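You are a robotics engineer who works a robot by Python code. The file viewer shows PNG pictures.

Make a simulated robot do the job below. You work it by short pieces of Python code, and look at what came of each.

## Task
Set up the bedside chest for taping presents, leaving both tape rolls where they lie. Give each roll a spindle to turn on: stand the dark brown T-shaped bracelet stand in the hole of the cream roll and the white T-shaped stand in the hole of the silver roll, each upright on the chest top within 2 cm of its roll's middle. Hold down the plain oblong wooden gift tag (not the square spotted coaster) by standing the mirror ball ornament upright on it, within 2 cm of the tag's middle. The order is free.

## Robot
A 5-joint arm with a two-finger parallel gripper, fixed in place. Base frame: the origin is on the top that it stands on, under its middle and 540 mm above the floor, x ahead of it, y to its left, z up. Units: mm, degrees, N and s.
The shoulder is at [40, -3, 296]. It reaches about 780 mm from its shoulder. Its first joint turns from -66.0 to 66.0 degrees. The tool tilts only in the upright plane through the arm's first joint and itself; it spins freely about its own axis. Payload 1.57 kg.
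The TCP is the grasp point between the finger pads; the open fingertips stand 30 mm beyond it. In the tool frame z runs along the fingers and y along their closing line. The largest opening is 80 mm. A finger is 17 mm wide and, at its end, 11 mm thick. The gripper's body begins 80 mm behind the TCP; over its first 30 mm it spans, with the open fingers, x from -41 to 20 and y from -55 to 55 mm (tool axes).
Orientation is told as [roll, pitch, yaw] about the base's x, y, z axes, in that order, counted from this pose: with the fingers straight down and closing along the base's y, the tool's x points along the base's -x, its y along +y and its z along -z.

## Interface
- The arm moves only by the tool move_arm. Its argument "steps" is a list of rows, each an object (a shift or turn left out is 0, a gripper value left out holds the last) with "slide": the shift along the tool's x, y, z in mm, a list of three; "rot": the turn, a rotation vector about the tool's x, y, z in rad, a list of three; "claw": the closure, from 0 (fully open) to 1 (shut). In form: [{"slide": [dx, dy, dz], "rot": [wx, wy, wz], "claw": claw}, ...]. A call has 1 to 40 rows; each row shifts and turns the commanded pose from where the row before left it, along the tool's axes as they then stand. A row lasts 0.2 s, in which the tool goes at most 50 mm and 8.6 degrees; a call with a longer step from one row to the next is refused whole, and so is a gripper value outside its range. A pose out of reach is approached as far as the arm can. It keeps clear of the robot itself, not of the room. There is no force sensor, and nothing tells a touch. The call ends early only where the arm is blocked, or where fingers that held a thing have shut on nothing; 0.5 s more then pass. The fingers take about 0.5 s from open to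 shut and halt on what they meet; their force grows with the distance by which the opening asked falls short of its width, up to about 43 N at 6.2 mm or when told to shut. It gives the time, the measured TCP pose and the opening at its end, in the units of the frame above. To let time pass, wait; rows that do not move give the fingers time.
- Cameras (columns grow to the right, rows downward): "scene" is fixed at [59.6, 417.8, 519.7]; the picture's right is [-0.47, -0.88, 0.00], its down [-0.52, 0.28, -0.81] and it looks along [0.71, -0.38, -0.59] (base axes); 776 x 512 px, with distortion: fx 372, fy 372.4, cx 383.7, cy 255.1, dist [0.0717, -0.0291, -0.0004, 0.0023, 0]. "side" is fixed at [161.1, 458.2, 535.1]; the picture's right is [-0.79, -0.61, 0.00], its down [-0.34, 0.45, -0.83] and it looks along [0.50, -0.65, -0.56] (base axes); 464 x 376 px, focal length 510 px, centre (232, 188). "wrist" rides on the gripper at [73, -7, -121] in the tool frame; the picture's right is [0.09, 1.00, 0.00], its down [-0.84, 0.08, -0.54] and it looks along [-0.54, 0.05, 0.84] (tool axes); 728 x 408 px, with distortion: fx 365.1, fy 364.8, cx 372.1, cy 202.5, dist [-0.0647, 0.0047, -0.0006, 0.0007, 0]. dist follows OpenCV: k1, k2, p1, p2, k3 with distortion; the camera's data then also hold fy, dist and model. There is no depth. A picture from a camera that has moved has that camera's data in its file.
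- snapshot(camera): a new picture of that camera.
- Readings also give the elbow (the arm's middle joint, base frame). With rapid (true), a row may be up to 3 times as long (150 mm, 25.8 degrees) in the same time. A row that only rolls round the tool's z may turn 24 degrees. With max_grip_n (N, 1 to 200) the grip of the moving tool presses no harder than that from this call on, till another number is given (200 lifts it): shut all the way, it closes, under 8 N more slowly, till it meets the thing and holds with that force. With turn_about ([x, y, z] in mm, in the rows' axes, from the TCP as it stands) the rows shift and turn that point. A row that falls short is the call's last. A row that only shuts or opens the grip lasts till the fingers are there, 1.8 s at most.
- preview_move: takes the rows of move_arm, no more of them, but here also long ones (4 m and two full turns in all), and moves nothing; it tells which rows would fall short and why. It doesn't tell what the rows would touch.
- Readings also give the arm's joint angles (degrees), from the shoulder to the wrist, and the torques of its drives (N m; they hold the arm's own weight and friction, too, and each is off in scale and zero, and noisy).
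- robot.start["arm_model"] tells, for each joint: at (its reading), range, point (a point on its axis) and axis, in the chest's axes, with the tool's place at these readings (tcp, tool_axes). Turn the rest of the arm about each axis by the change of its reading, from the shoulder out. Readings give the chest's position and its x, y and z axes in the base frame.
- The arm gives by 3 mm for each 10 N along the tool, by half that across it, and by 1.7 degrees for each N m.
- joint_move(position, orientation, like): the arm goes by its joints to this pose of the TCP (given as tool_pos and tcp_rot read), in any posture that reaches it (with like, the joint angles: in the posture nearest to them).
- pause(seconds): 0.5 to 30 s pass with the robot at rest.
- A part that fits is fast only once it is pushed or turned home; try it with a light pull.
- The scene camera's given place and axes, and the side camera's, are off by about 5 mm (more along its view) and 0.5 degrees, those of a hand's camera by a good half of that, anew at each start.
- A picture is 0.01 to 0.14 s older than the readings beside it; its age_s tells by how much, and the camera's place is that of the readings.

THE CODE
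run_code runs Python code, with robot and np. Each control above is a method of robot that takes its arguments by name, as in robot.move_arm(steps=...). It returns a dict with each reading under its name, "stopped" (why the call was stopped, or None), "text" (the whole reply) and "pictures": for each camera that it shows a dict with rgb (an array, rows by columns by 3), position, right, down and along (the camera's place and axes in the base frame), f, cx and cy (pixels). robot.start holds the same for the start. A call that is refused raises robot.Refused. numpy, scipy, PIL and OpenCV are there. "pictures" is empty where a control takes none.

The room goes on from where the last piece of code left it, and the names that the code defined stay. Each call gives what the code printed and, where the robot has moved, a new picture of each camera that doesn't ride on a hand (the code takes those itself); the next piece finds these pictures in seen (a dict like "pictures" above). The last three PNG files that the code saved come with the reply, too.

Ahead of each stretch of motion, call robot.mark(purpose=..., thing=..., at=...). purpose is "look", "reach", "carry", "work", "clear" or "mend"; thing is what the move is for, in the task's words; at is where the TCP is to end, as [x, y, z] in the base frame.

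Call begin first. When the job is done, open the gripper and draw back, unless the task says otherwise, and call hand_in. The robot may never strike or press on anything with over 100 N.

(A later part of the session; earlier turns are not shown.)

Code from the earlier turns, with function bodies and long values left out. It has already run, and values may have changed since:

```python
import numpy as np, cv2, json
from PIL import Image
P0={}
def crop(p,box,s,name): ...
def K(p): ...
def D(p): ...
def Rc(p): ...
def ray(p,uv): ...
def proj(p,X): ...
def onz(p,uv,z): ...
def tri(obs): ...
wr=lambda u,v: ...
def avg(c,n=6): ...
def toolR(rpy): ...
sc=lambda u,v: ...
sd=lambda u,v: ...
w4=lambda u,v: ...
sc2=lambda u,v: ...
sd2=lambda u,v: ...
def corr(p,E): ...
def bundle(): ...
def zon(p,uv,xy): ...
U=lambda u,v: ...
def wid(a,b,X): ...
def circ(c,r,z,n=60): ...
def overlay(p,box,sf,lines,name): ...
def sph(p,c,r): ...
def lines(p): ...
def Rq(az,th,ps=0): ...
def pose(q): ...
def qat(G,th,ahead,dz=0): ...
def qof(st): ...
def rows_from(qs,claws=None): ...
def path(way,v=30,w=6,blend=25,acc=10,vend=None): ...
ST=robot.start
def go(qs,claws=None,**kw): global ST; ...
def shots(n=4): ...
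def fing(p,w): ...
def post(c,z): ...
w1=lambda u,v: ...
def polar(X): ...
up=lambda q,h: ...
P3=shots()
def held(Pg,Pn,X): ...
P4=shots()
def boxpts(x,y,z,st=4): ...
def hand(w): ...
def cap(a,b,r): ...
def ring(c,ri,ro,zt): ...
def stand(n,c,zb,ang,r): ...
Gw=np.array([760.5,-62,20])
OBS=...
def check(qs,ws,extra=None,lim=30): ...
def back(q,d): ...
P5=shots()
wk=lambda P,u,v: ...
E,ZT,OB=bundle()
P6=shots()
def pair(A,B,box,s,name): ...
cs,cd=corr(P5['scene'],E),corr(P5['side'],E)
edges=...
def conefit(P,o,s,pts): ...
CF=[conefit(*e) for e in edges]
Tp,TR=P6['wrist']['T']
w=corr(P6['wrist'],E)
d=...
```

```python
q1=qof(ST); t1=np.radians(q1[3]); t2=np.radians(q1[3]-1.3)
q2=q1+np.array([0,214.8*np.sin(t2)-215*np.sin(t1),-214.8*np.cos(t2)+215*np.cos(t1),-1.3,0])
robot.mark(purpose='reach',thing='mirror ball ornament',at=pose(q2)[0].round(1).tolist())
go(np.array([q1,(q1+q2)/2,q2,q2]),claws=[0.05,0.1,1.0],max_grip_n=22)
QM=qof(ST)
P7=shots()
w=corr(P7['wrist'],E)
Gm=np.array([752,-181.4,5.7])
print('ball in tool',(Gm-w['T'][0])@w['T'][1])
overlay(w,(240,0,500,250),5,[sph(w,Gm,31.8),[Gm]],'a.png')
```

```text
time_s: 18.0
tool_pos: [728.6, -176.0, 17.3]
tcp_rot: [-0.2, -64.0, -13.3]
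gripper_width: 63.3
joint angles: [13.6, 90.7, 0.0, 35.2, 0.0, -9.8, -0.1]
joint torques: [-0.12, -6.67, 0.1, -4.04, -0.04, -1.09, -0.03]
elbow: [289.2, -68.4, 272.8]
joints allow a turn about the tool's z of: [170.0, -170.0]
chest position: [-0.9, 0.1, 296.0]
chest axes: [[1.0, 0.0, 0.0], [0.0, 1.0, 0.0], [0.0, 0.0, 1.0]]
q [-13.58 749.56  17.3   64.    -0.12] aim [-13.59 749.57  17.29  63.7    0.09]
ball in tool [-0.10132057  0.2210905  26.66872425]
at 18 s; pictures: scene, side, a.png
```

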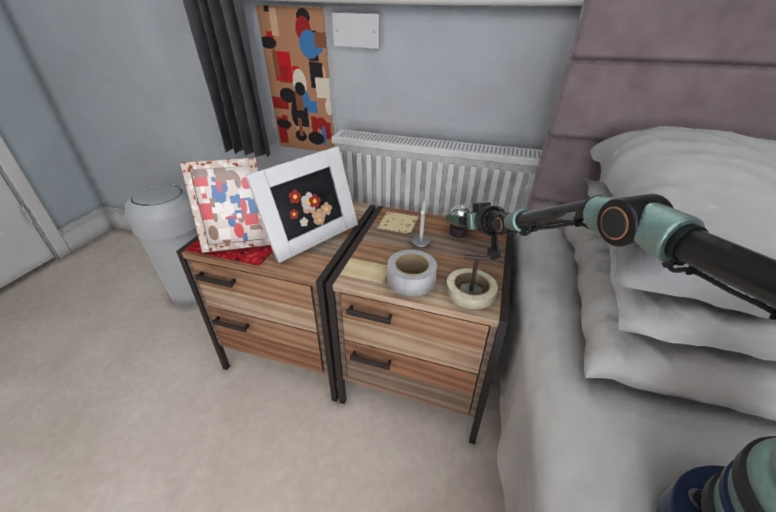

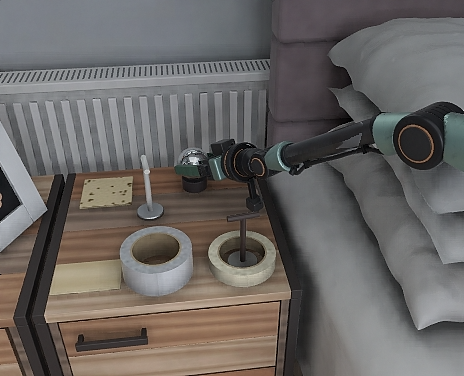

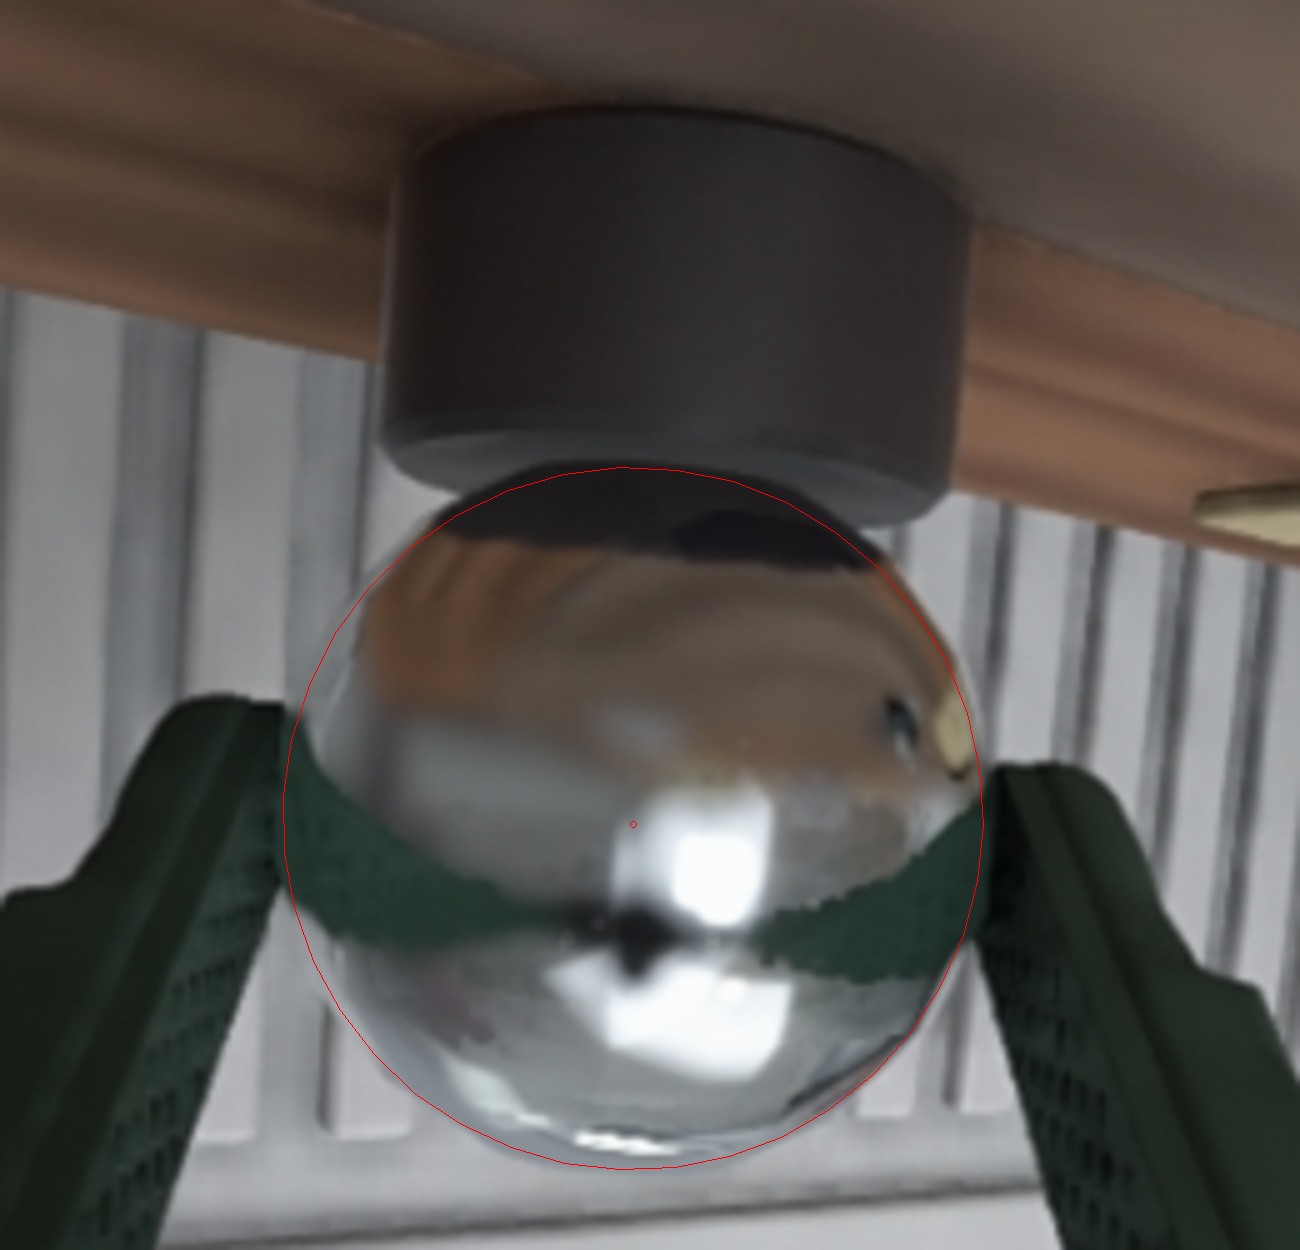

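```python
OBS.pop('ball');OBS.pop('ballbase')
TAG=(OB['tagBL']+OB['tagFR'])/2; print(TAG)
offm=polar(Gm)[1]-QM[1]
az,r=polar(TAG); qt=np.array([az,r-offm,QM[2]+2.5,QM[3],0])
q3=QM+np.array([0,-26,9,0,0])
qs=path([QM,QM+np.array([0,-5,5,0,0]),q3],v=10,acc=4,blend=4); check(qs,63)
robot.mark(purpose='carry',thing='mirror ball ornament',at=pose(qt)[0].round(1).tolist())
go(qs)
P8=shots()
pair(P7['wrist'],P8['wrist'],(270,0,470,250),4,'a.png')
def rel(A,B,box):
    a=cv2.cvtColor(A['rgb'],cv2.COLOR_RGB2GRAY).astype(np.float32);b=cv2.cvtColor(B['rgb'],cv2.COLOR_RGB2GRAY).astype(np.float32)
    return np.dstack([a,b,b]).astype(np.uint8)
crop(rel(P7['wrist'],P8['wrist'],None),(270,0,470,250),5,'b.png')
```

```text
[719.05191578 125.38503198 -48.04711999]
6 rows [(('cam', 'cream'), (23.0, 6))]
time_s: 20.0
tool_pos: [703.6, -170.0, 26.0]
tcp_rot: [0.0, -64.0, -13.4]
gripper_width: 54.4
joint angles: [13.6, 80.3, 0.0, 54.2, 0.0, -18.4, 0.0]
joint torques: [0.15, -7.17, -0.01, -3.39, -0.03, -0.89, -0.05]
elbow: [289.4, -69.1, 312.4]
joints allow a turn about the tool's z of: [170.0, -170.0]
chest position: [-0.9, 0.1, 296.0]
chest axes: [[1.0, 0.0, 0.0], [0.0, 1.0, 0.0], [0.0, 0.0, 1.0]]
stopped in row 6: the held thing left the tool; the commanded pose is now the measured one
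q [-13.58 723.85  26.    64.    -0.08] aim [-13.58 723.56  26.3   64.    -0.12]
at 20 s; pictures: scene, side, a.png, b.png
```

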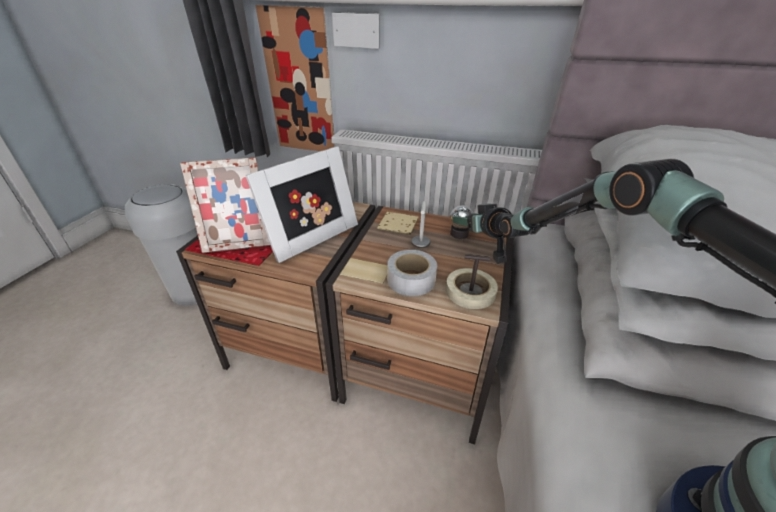

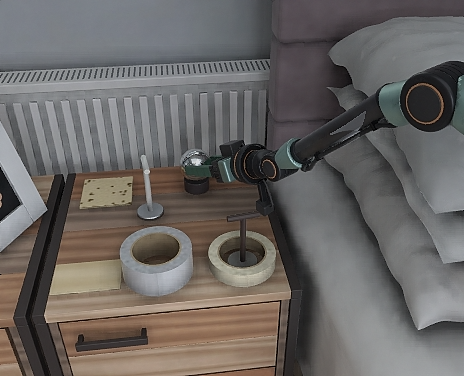

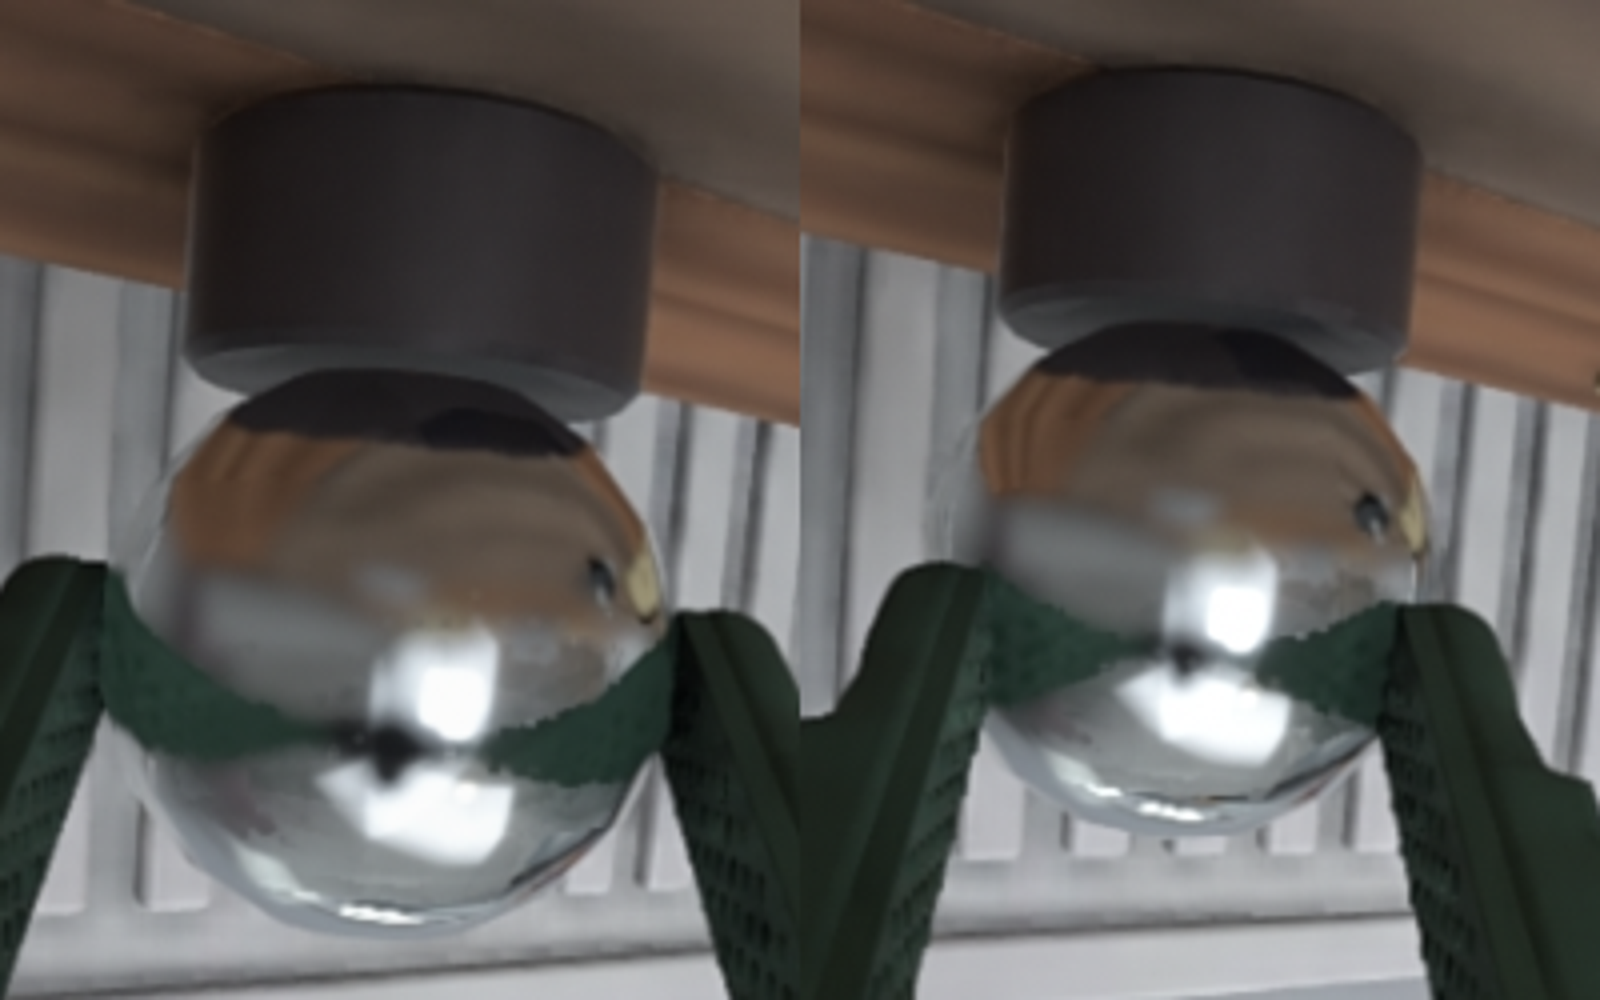

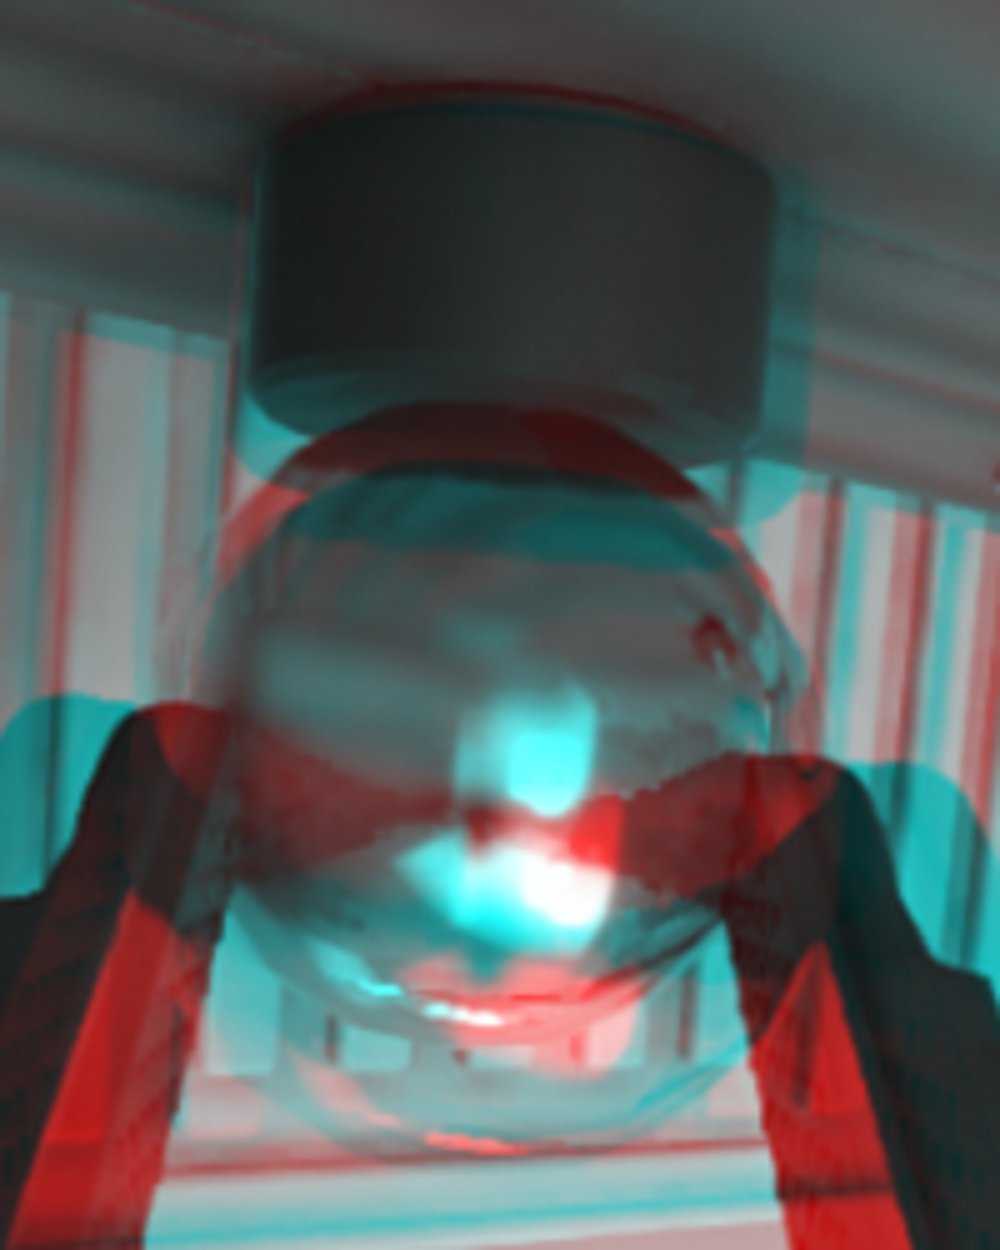

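```python
r=robot.snapshot(camera='wrist'); print(r['text'])
P8=shots()
crop(P8['wrist'],(240,0,500,250),5,'a.png')
pair(P0['side'],P8['side'],(160,130,240,210),9,'b.png')
d=np.abs(P8['scene']['rgb'].astype(float)-P0['scene']['rgb']).mean(2)
Image.fromarray(np.clip(d*10,0,255).astype(np.uint8)).save('c.png')
```

```text
taken
at 20 s; pictures: a.png, b.png, c.png
```

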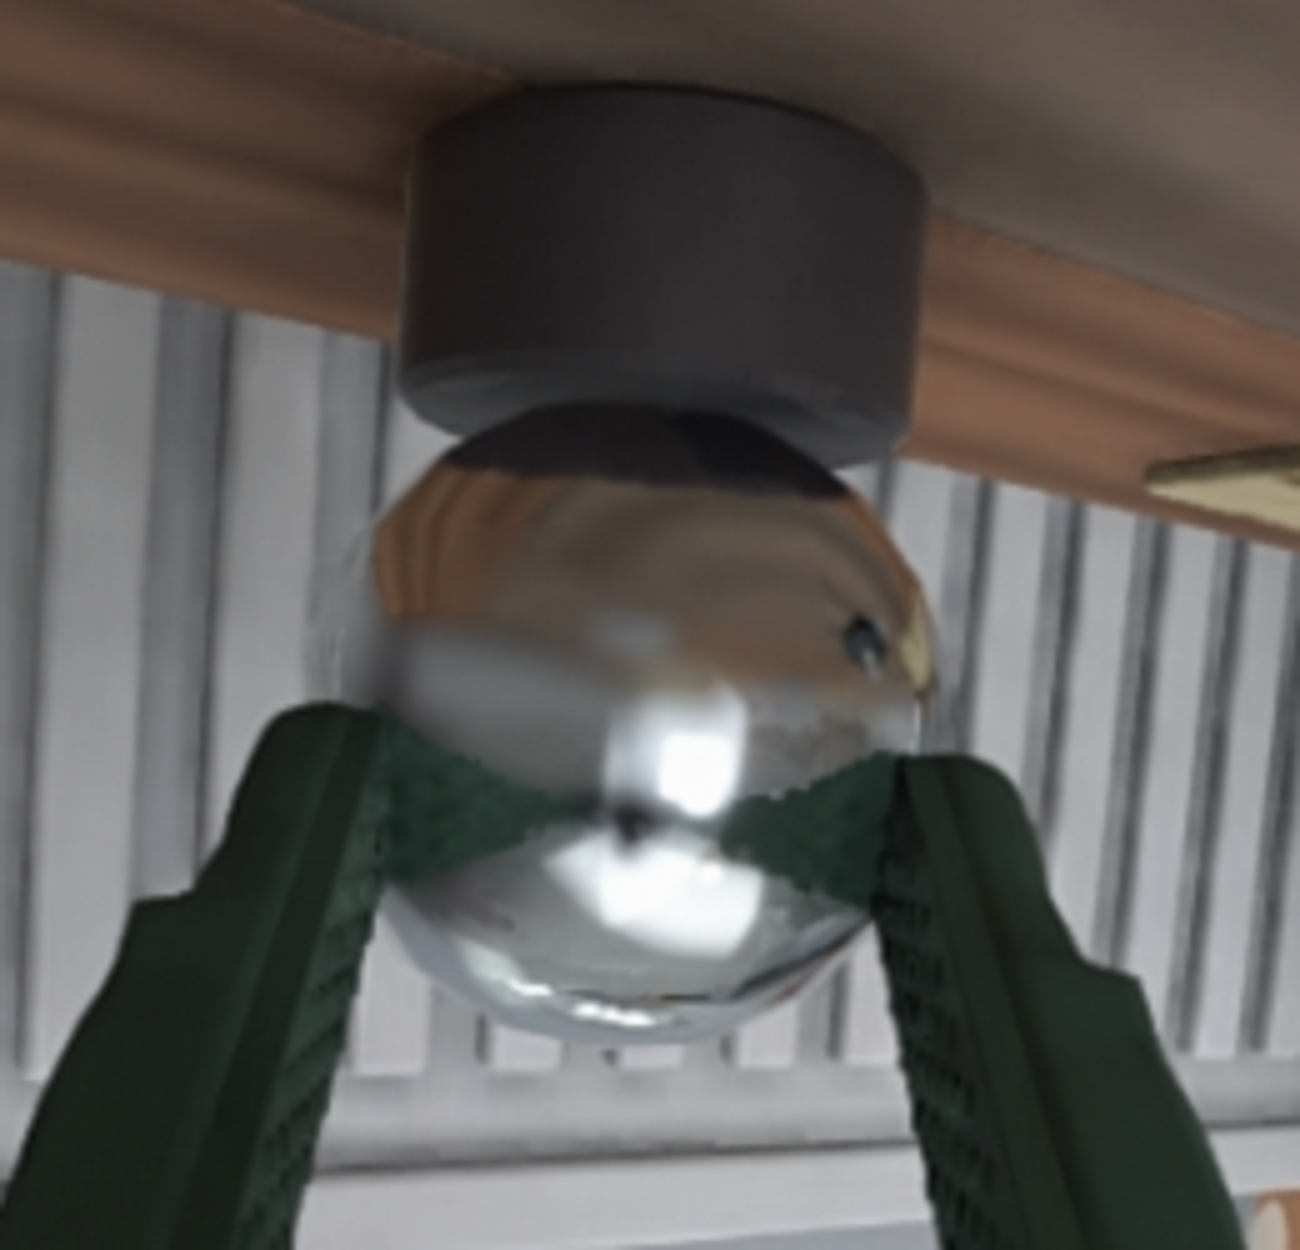

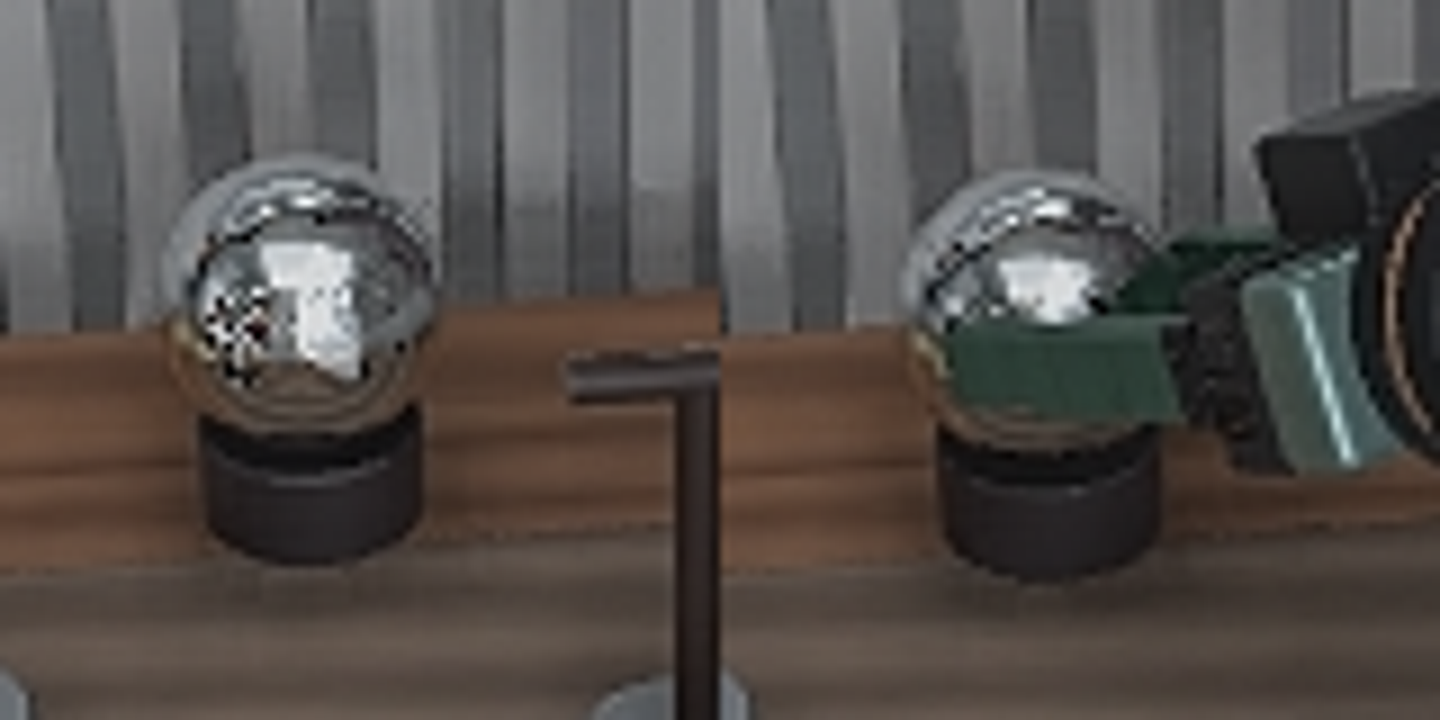

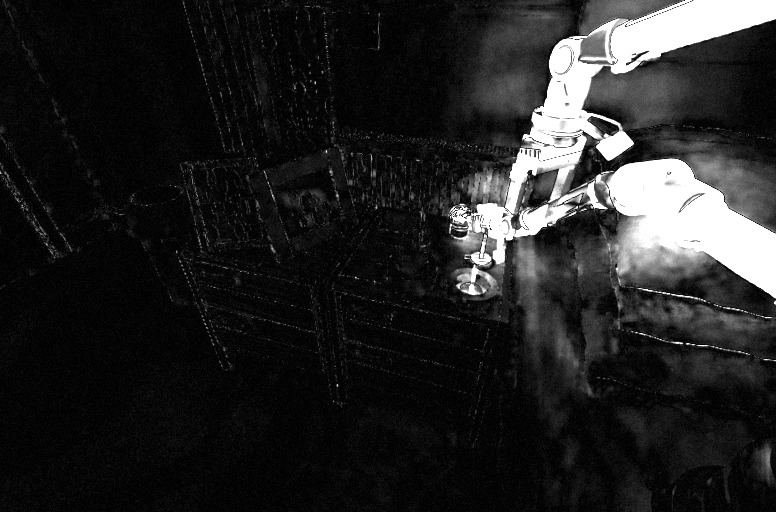

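```python
o,d,sn=conefit(P8,(240,0),5,[(600,402),(460,450),(378,522),(310,660),(400,940),(470,1000),(560,1038),(650,1046),(760,1016),(860,940),(943,700),(915,583),(848,490),(740,420)])
X=o+d*31.8/sn; print(X,polar(X),polar(Gm))
s=corr(P8['side'],E)
a=onz(s,(160+303/9,130+295/9),5.7);b=onz(s,(160+(1040-720)/9,130+309/9),5.7);print(a,b,b-a)
def elbow(q):
    t=np.radians(q[3]); rw=q[1]-215*np.sin(t)-39.1; zw=q[2]+215*np.cos(t)-296; d=np.hypot(rw,zw)
    al=np.arccos(np.clip((258.7**2+d*d-303.3**2)/(2*258.7*d),-1,1)); an=np.arctan2(zw,rw)+al
    return round(90-np.degrees(an)-5.25,1),round(296+258.7*np.sin(an),1)
print('now',elbow(qof(ST)),'at touch',elbow(QM))
for ah in (26,24,22,20,18):
    print(ah,[(th,elbow(qat(X,th,ah))) for th in (54,57,60,64)])
for ah in (22,18,15,10):
    print('white',ah,[(th,elbow(qat(Gw,th,ah))) for th in (54,57,60,64)])
```

```text
[ 745.92513773 -181.12823019    5.26273048] (np.float64(-13.648604505632655), np.float64(767.6012942114942)) (np.float64(-13.561993127808746), np.float64(773.5696219475012))
[ 755.02474249 -183.32300915    5.7       ] [ 748.08932488 -181.12227992    5.7       ] [-6.9354176   2.20072923  0.        ]
now (np.float64(80.8), np.float64(313.9)) at touch (np.float64(91.1), np.float64(267.6))
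26 [(54, (np.float64(89.9), np.float64(273.0))), (57, (np.float64(88.8), np.float64(277.9))), (60, (np.float64(88.5), np.float64(279.2))), (64, (np.float64(89.0), np.float64(276.8)))]
24 [(54, (np.float64(91.2), np.float64(266.8))), (57, (np.float64(89.9), np.float64(272.8))), (60, (np.float64(89.5), np.float64(274.6))), (64, (np.float64(89.9), np.float64(272.6)))]
22 [(54, (np.float64(92.8), np.float64(259.6))), (57, (np.float64(91.1), np.float64(267.2))), (60, (np.float64(90.6), np.float64(269.7))), (64, (np.float64(90.9), np.float64(268.1)))]
20 [(54, (np.float64(94.8), np.float64(250.7))), (57, (np.float64(92.5), np.float64(261.0))), (60, (np.float64(91.8), np.float64(264.3))), (64, (np.float64(92.0), np.float64(263.4)))]
18 [(54, (np.float64(98.0), np.float64(236.9))), (57, (np.float64(94.2), np.float64(253.7))), (60, (np.float64(93.1), np.float64(258.4))), (64, (np.float64(93.2), np.float64(258.2)))]
white 22 [(54, (np.float64(86.0), np.float64(290.3))), (57, (np.float64(85.2), np.float64(293.9))), (60, (np.float64(85.0), np.float64(294.7))), (64, (np.float64(85.6), np.float64(292.3)))]
white 18 [(54, (np.float64(88.3), np.float64(280.0))), (57, (np.float64(87.2), np.float64(285.0))), (60, (np.float64(86.9), np.float64(286.5))), (64, (np.float64(87.3), np.float64(284.7)))]
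white 15 [(54, (np.float64(90.3), np.float64(270.9))), (57, (np.float64(88.9), np.float64(277.4))), (60, (np.float64(88.4), np.float64(279.7))), (64, (np.float64(88.6), np.float64(278.5)))]
white 10 [(54, (np.float64(95.3), np.float64(248.7))), (57, (np.float64(92.3), np.float64(262.1))), (60, (np.float64(91.3), np.float64(266.6))), (64, (np.float64(91.2), np.float64(266.8)))]
at 20 s; pictures: none, as the robot has not moved
```

```python
Gm=np.array([745.7,-180.7,5.5])
qm=qat(Gm,60,23.5); qm[0]-=0.05
print(qm,elbow(qm))
robot.mark(purpose='mend',thing='mirror ball ornament',at=pose(qm)[0].round(1).tolist())
qs=path([qof(ST),qm],v=10,acc=6,vend=1.2); qs=np.vstack([qs[0],qs])
go(qs,claws=[0.08]+[None]*(len(qs)-2))
P9=shots()
w=corr(P9['wrist'],E)
print('ball in tool',(Gm-w['T'][0])@w['T'][1])
overlay(w,(240,0,500,250),5,[sph(w,Gm,31.8),[Gm]],'a.png')
d=np.abs(P9['scene']['rgb'].astype(float)-P8['scene']['rgb']).mean(2)
Image.fromarray(np.clip(d*10,0,255).astype(np.uint8)).save('c.png')
```

```text
[-13.67149701 746.92995499  17.25        60.           0.        ] (np.float64(89.6), np.float64(274.3))
time_s: 22.6
tool_pos: [725.1, -175.9, 16.7]
tcp_rot: [0.1, -59.8, -13.7]
gripper_width: 73.8
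joint angles: [13.6, 88.7, 0.0, 36.0, 0.0, -4.5, 0.0]
joint torques: [-0.22, -7.1, 0.11, -4.08, -0.01, -0.84, -0.06]
elbow: [289.4, -71.0, 276.3]
joints allow a turn about the tool's z of: [170.0, -170.0]
chest position: [-0.9, 0.1, 296.0]
chest axes: [[1.0, 0.0, 0.0], [0.0, 1.0, 0.0], [0.0, 0.0, 1.0]]
q [-13.64 746.13  16.7   59.8    0.03] aim [-13.67 746.93  17.25  60.     0.  ]
ball in tool [-0.9593638   0.17369215 23.91421026]
at 23 s; pictures: scene, side, a.png, c.png
```

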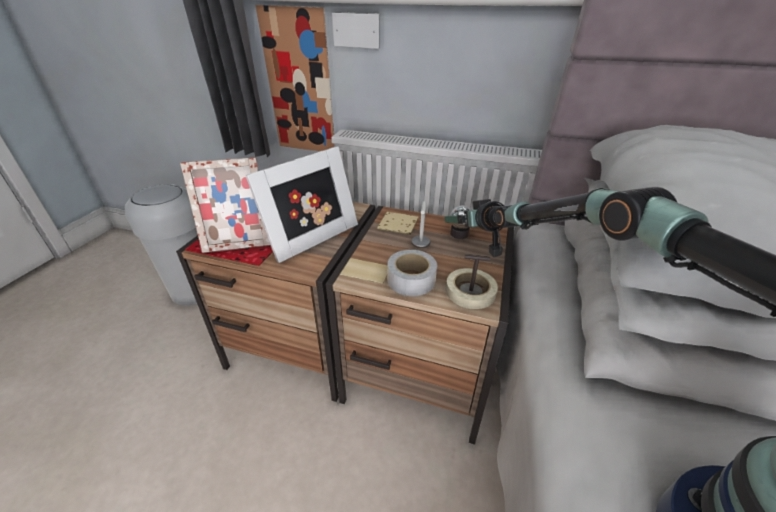

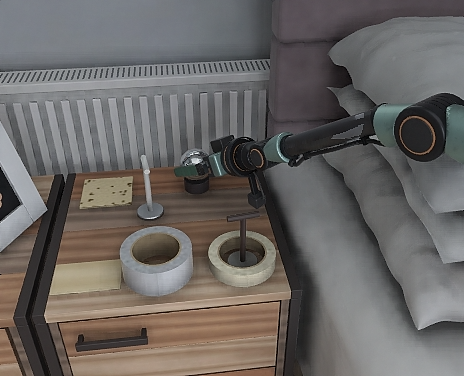

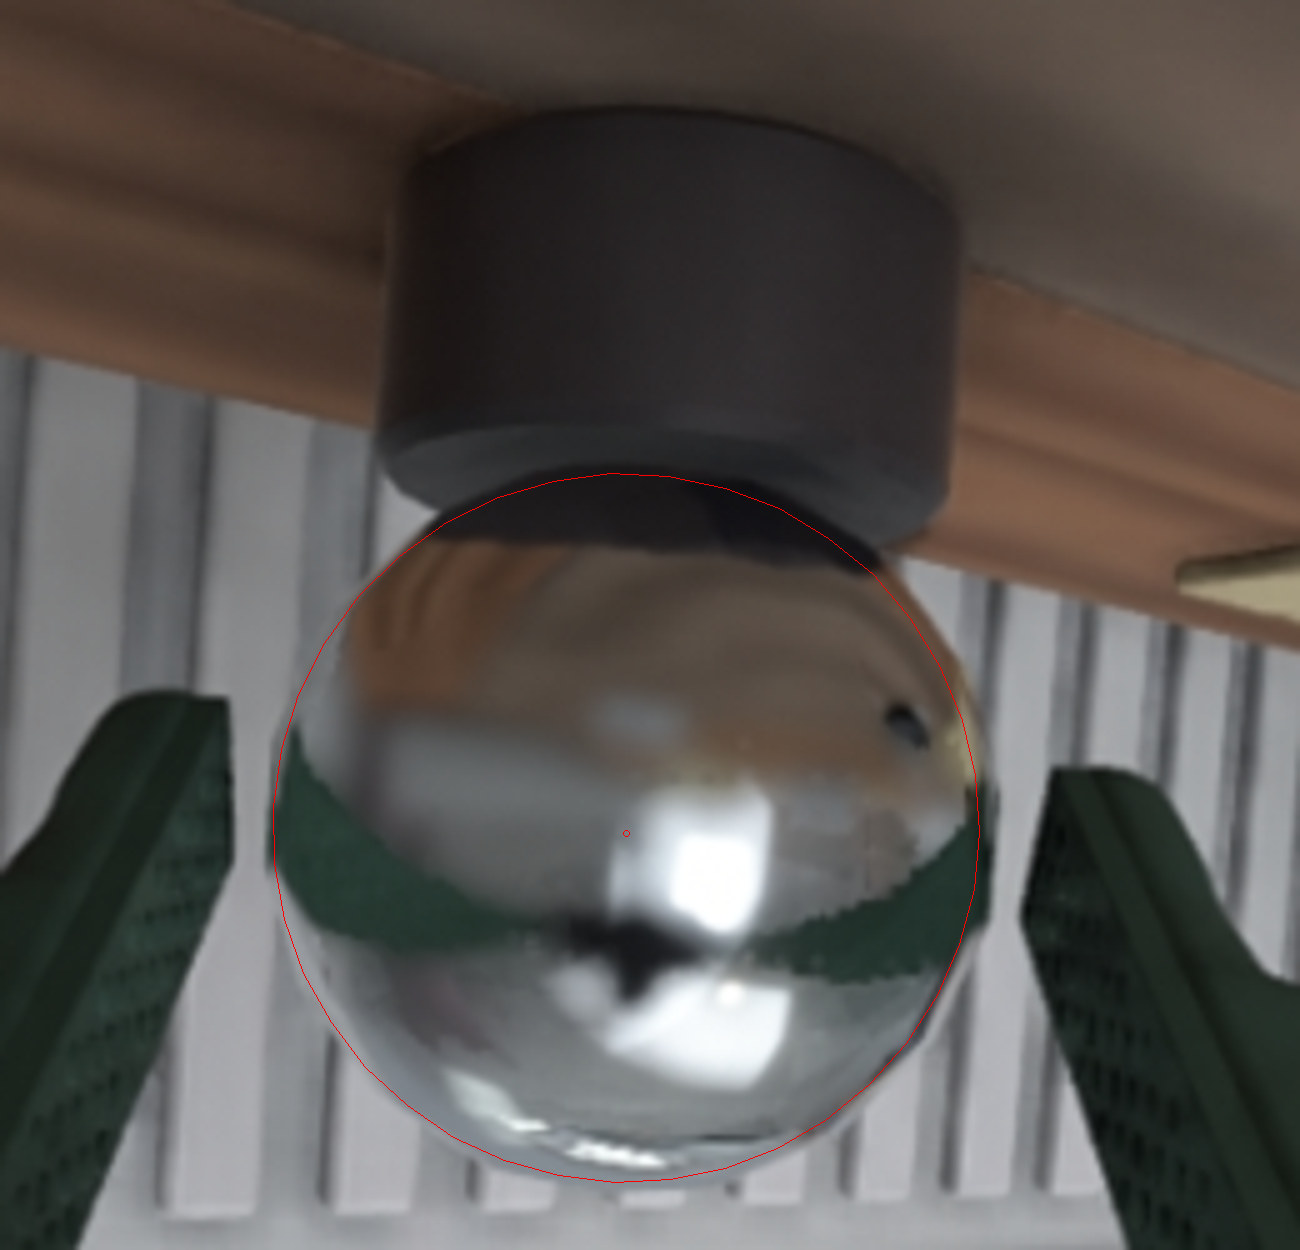

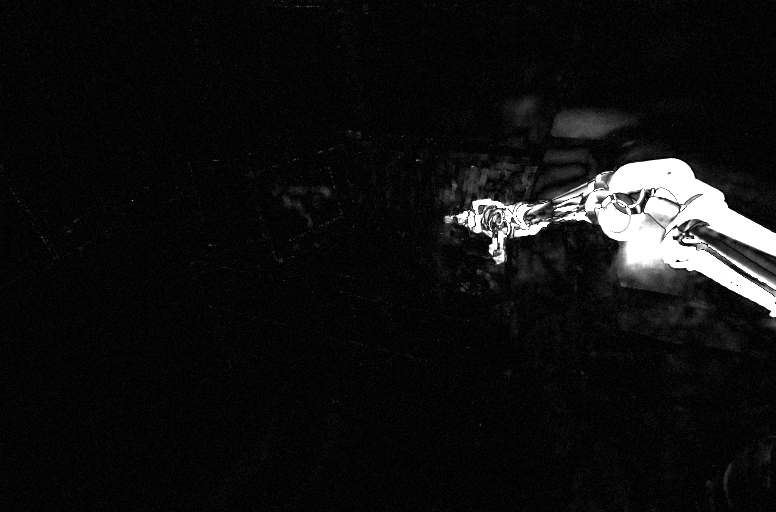

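```python
o,d,sn=conefit(P9,(240,0),5,[(600,466),(445,512),(345,610),(272,740),(268,860),(335,1035),(450,1150),(620,1190),(790,1145),(920,1045),(990,915),(995,790),(962,670),(885,555),(780,495)])
Gm=o+d*31.8/sn; print(Gm,(Gm-P9['wrist']['T'][0])@P9['wrist']['T'][1])
q1=qof(ST)
robot.mark(purpose='mend',thing='mirror ball ornament',at=pose(q1)[0].round(1).tolist())
go(np.array([q1,q1]),claws=[1.0],max_grip_n=22)
QM=qof(ST)
P10=shots()
q3=QM+np.array([0,-18,5,0,0])
offm=polar(Gm)[1]-QM[1]
az,r=polar(TAG); qt=np.array([az,r-offm,QM[2]+2.5,QM[3],0])
robot.mark(purpose='carry',thing='mirror ball ornament',at=pose(q3)[0].round(1).tolist())
go(path([QM,QM+np.array([0,-3,3.5,0,0]),q3],v=8,acc=4,blend=3))
P11=shots()
pair(P10['wrist'],P11['wrist'],(270,0,470,250),4,'a.png')
crop(rel(P10['wrist'],P11['wrist'],None),(270,0,470,250),5,'b.png')
```

```text
[ 743.99664255 -179.85556336    5.38350219] [ 0.07436911  0.59337889 22.37040622]
time_s: 23.5
tool_pos: [725.1, -176.0, 16.7]
tcp_rot: [0.1, -59.8, -13.8]
gripper_width: 63.3
joint angles: [13.6, 88.7, 0.0, 36.0, 0.0, -4.5, 0.1]
joint torques: [-0.37, -7.41, 0.1, -3.77, -0.01, -0.9, -0.07]
elbow: [289.4, -71.0, 276.3]
joints allow a turn about the tool's z of: [170.0, -170.0]
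chest position: [-0.9, 0.1, 296.0]
chest axes: [[1.0, 0.0, 0.0], [0.0, 1.0, 0.0], [0.0, 0.0, 1.0]]
q [-13.64 746.15  16.7   59.8    0.08] aim [-13.64 746.13  16.7   59.8    0.03]
time_s: 24.8
tool_pos: [708.7, -171.1, 23.0]
tcp_rot: [0.0, -59.8, -13.7]
gripper_width: 63.2
joint angles: [13.6, 81.7, 0.0, 49.1, 0.0, -10.6, 0.0]
joint torques: [-0.09, -7.49, -0.03, -4.25, -0.01, -1.33, -0.06]
elbow: [290.0, -73.8, 311.5]
joints allow a turn about the tool's z of: [170.0, -170.0]
chest position: [-0.9, 0.1, 296.0]
chest axes: [[1.0, 0.0, 0.0], [0.0, 1.0, 0.0], [0.0, 0.0, 1.0]]
q [-13.57 729.06  23.    59.8    0.06] aim [-13.64 728.15  21.7   59.8    0.08]
at 25 s; pictures: scene, side, a.png, b.png
```

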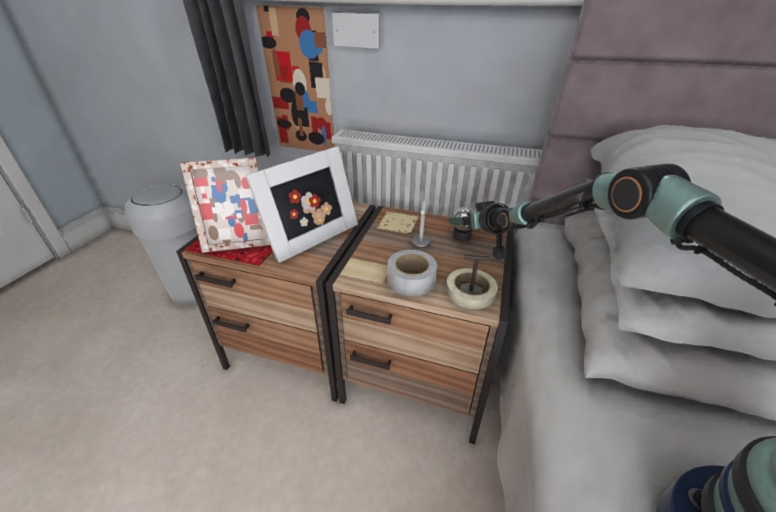

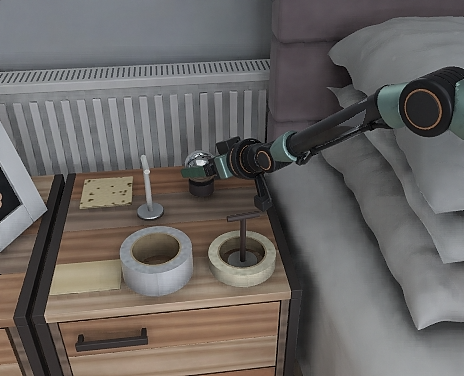

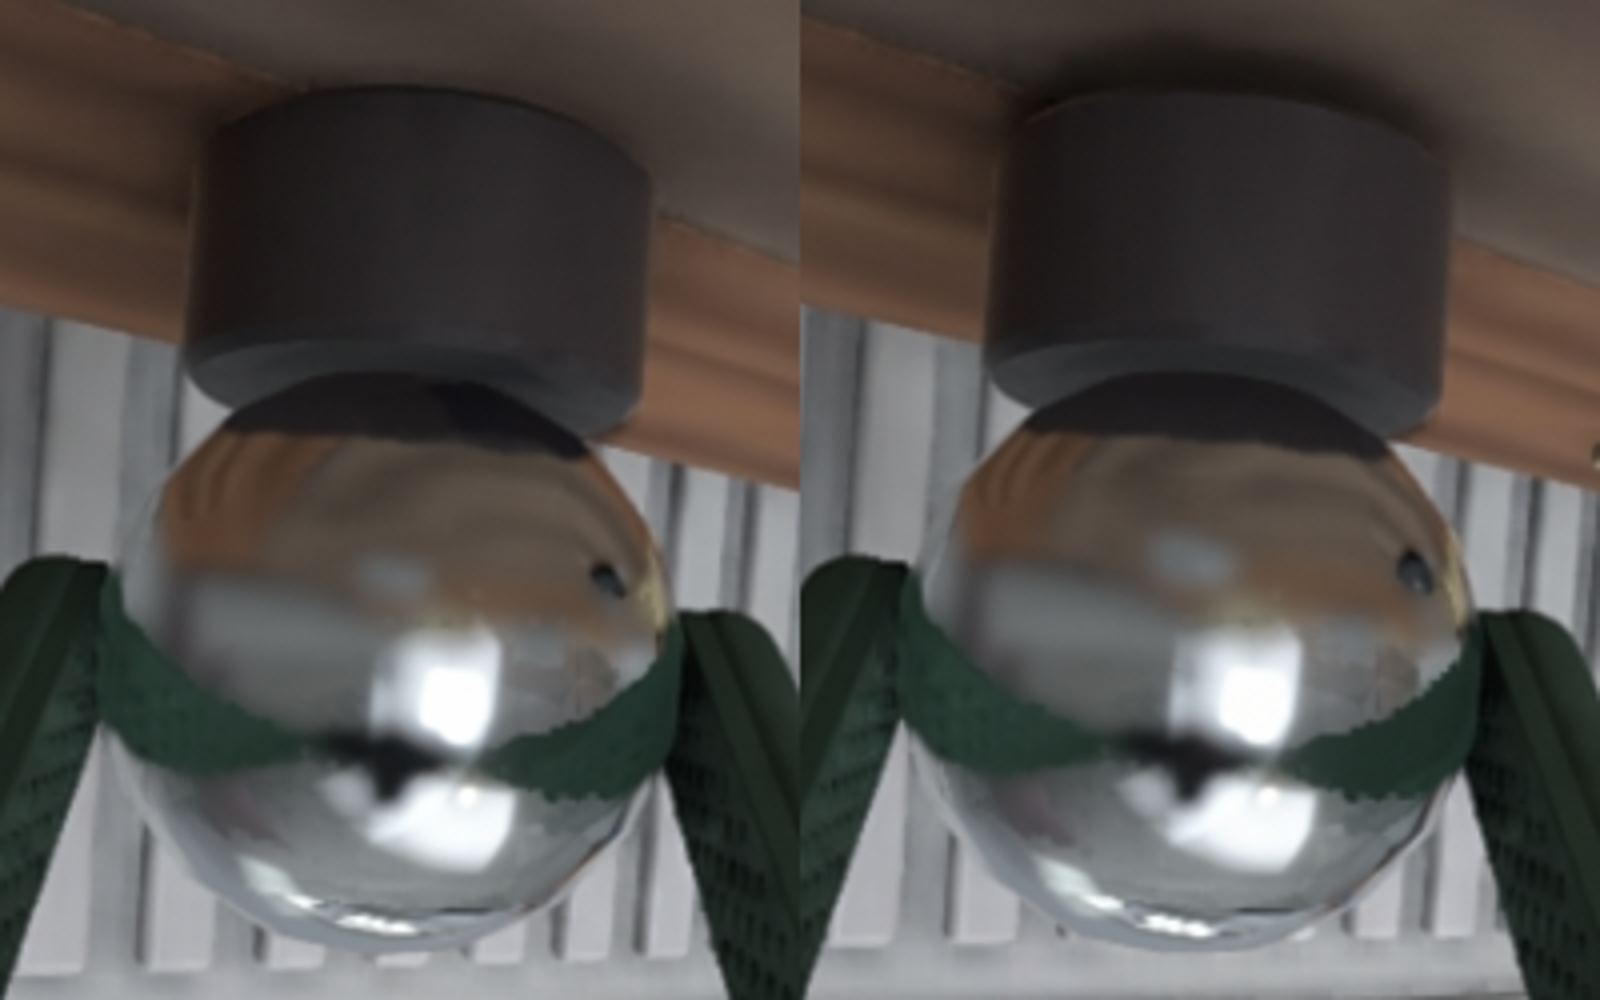

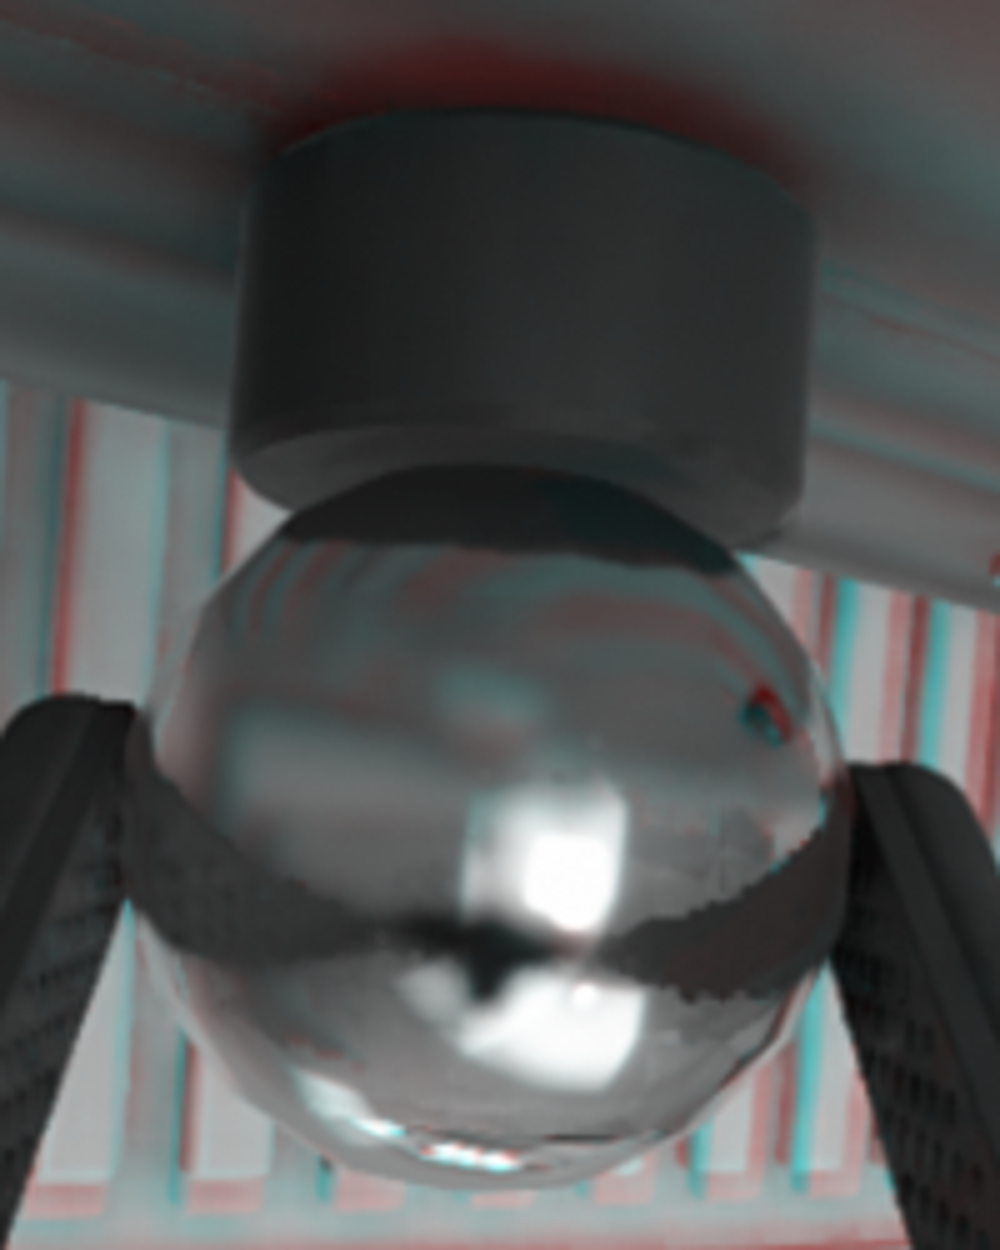

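```python
Tp,TR=P10['wrist']['T']
u=np.random.default_rng(0).normal(size=(600,3));u/=np.linalg.norm(u,axis=1)[:,None]
HB=(np.vstack([Gm+32*u]+[circ(Gm,rr,z) for rr,z in [(26,-50),(18,-50),(10,-50),(2,-50),(26,-40),(26,-30),(26,-24)]])-Tp)@TR
Gw=np.array([760.3,-61.5,20]); OBS.update(stand('w',Gw,59.8,-36,5.2))
q1=qof(ST)
qs_c=path([q1,[-13.2,705,155,QM[3],0],[qt[0]-1,700,155,QM[3],0],up(qt,14)],v=30,acc=7,blend=[60,80],vend=5)
check(qs_c,63,HB); print(qt,[elbow(q)[1] for q in qs_c[[0,1,2,-1]]],elbow(qt))
check(np.array([up(qt,14),qt]),80,HB)
crop(P4['wrist'],(595,165,655,215),16,'a.png')
crop(P3['wrist'],(595,130,655,180),16,'b.png')
crop(P0['side'],(40,250,135,305),12,'c.png')
```

```text
21 rows [(('held', 'wbar'), (23.3, 9.3)), (('held', 'wpost'), (26.8, 9.3)), (('held', 'silver'), (29.2, 17.3)), (('cam', 'cream'), (29.4, 0)), (('cam', 'silver'), (29.6, 21))]
[  9.89152344 710.62888844  19.2         59.80004441   0.        ] [np.float64(308.9), np.float64(313.5), np.float64(325.5), np.float64(338.5)] (np.float64(78.0), np.float64(326.4))
1 rows [(('fing', 'silver'), (17.0, 1)), (('cam', 'silver'), (23.5, 1)), (('held', 'silver'), (28.6, 1))]
at 25 s; pictures: a.png, b.png, c.png
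```

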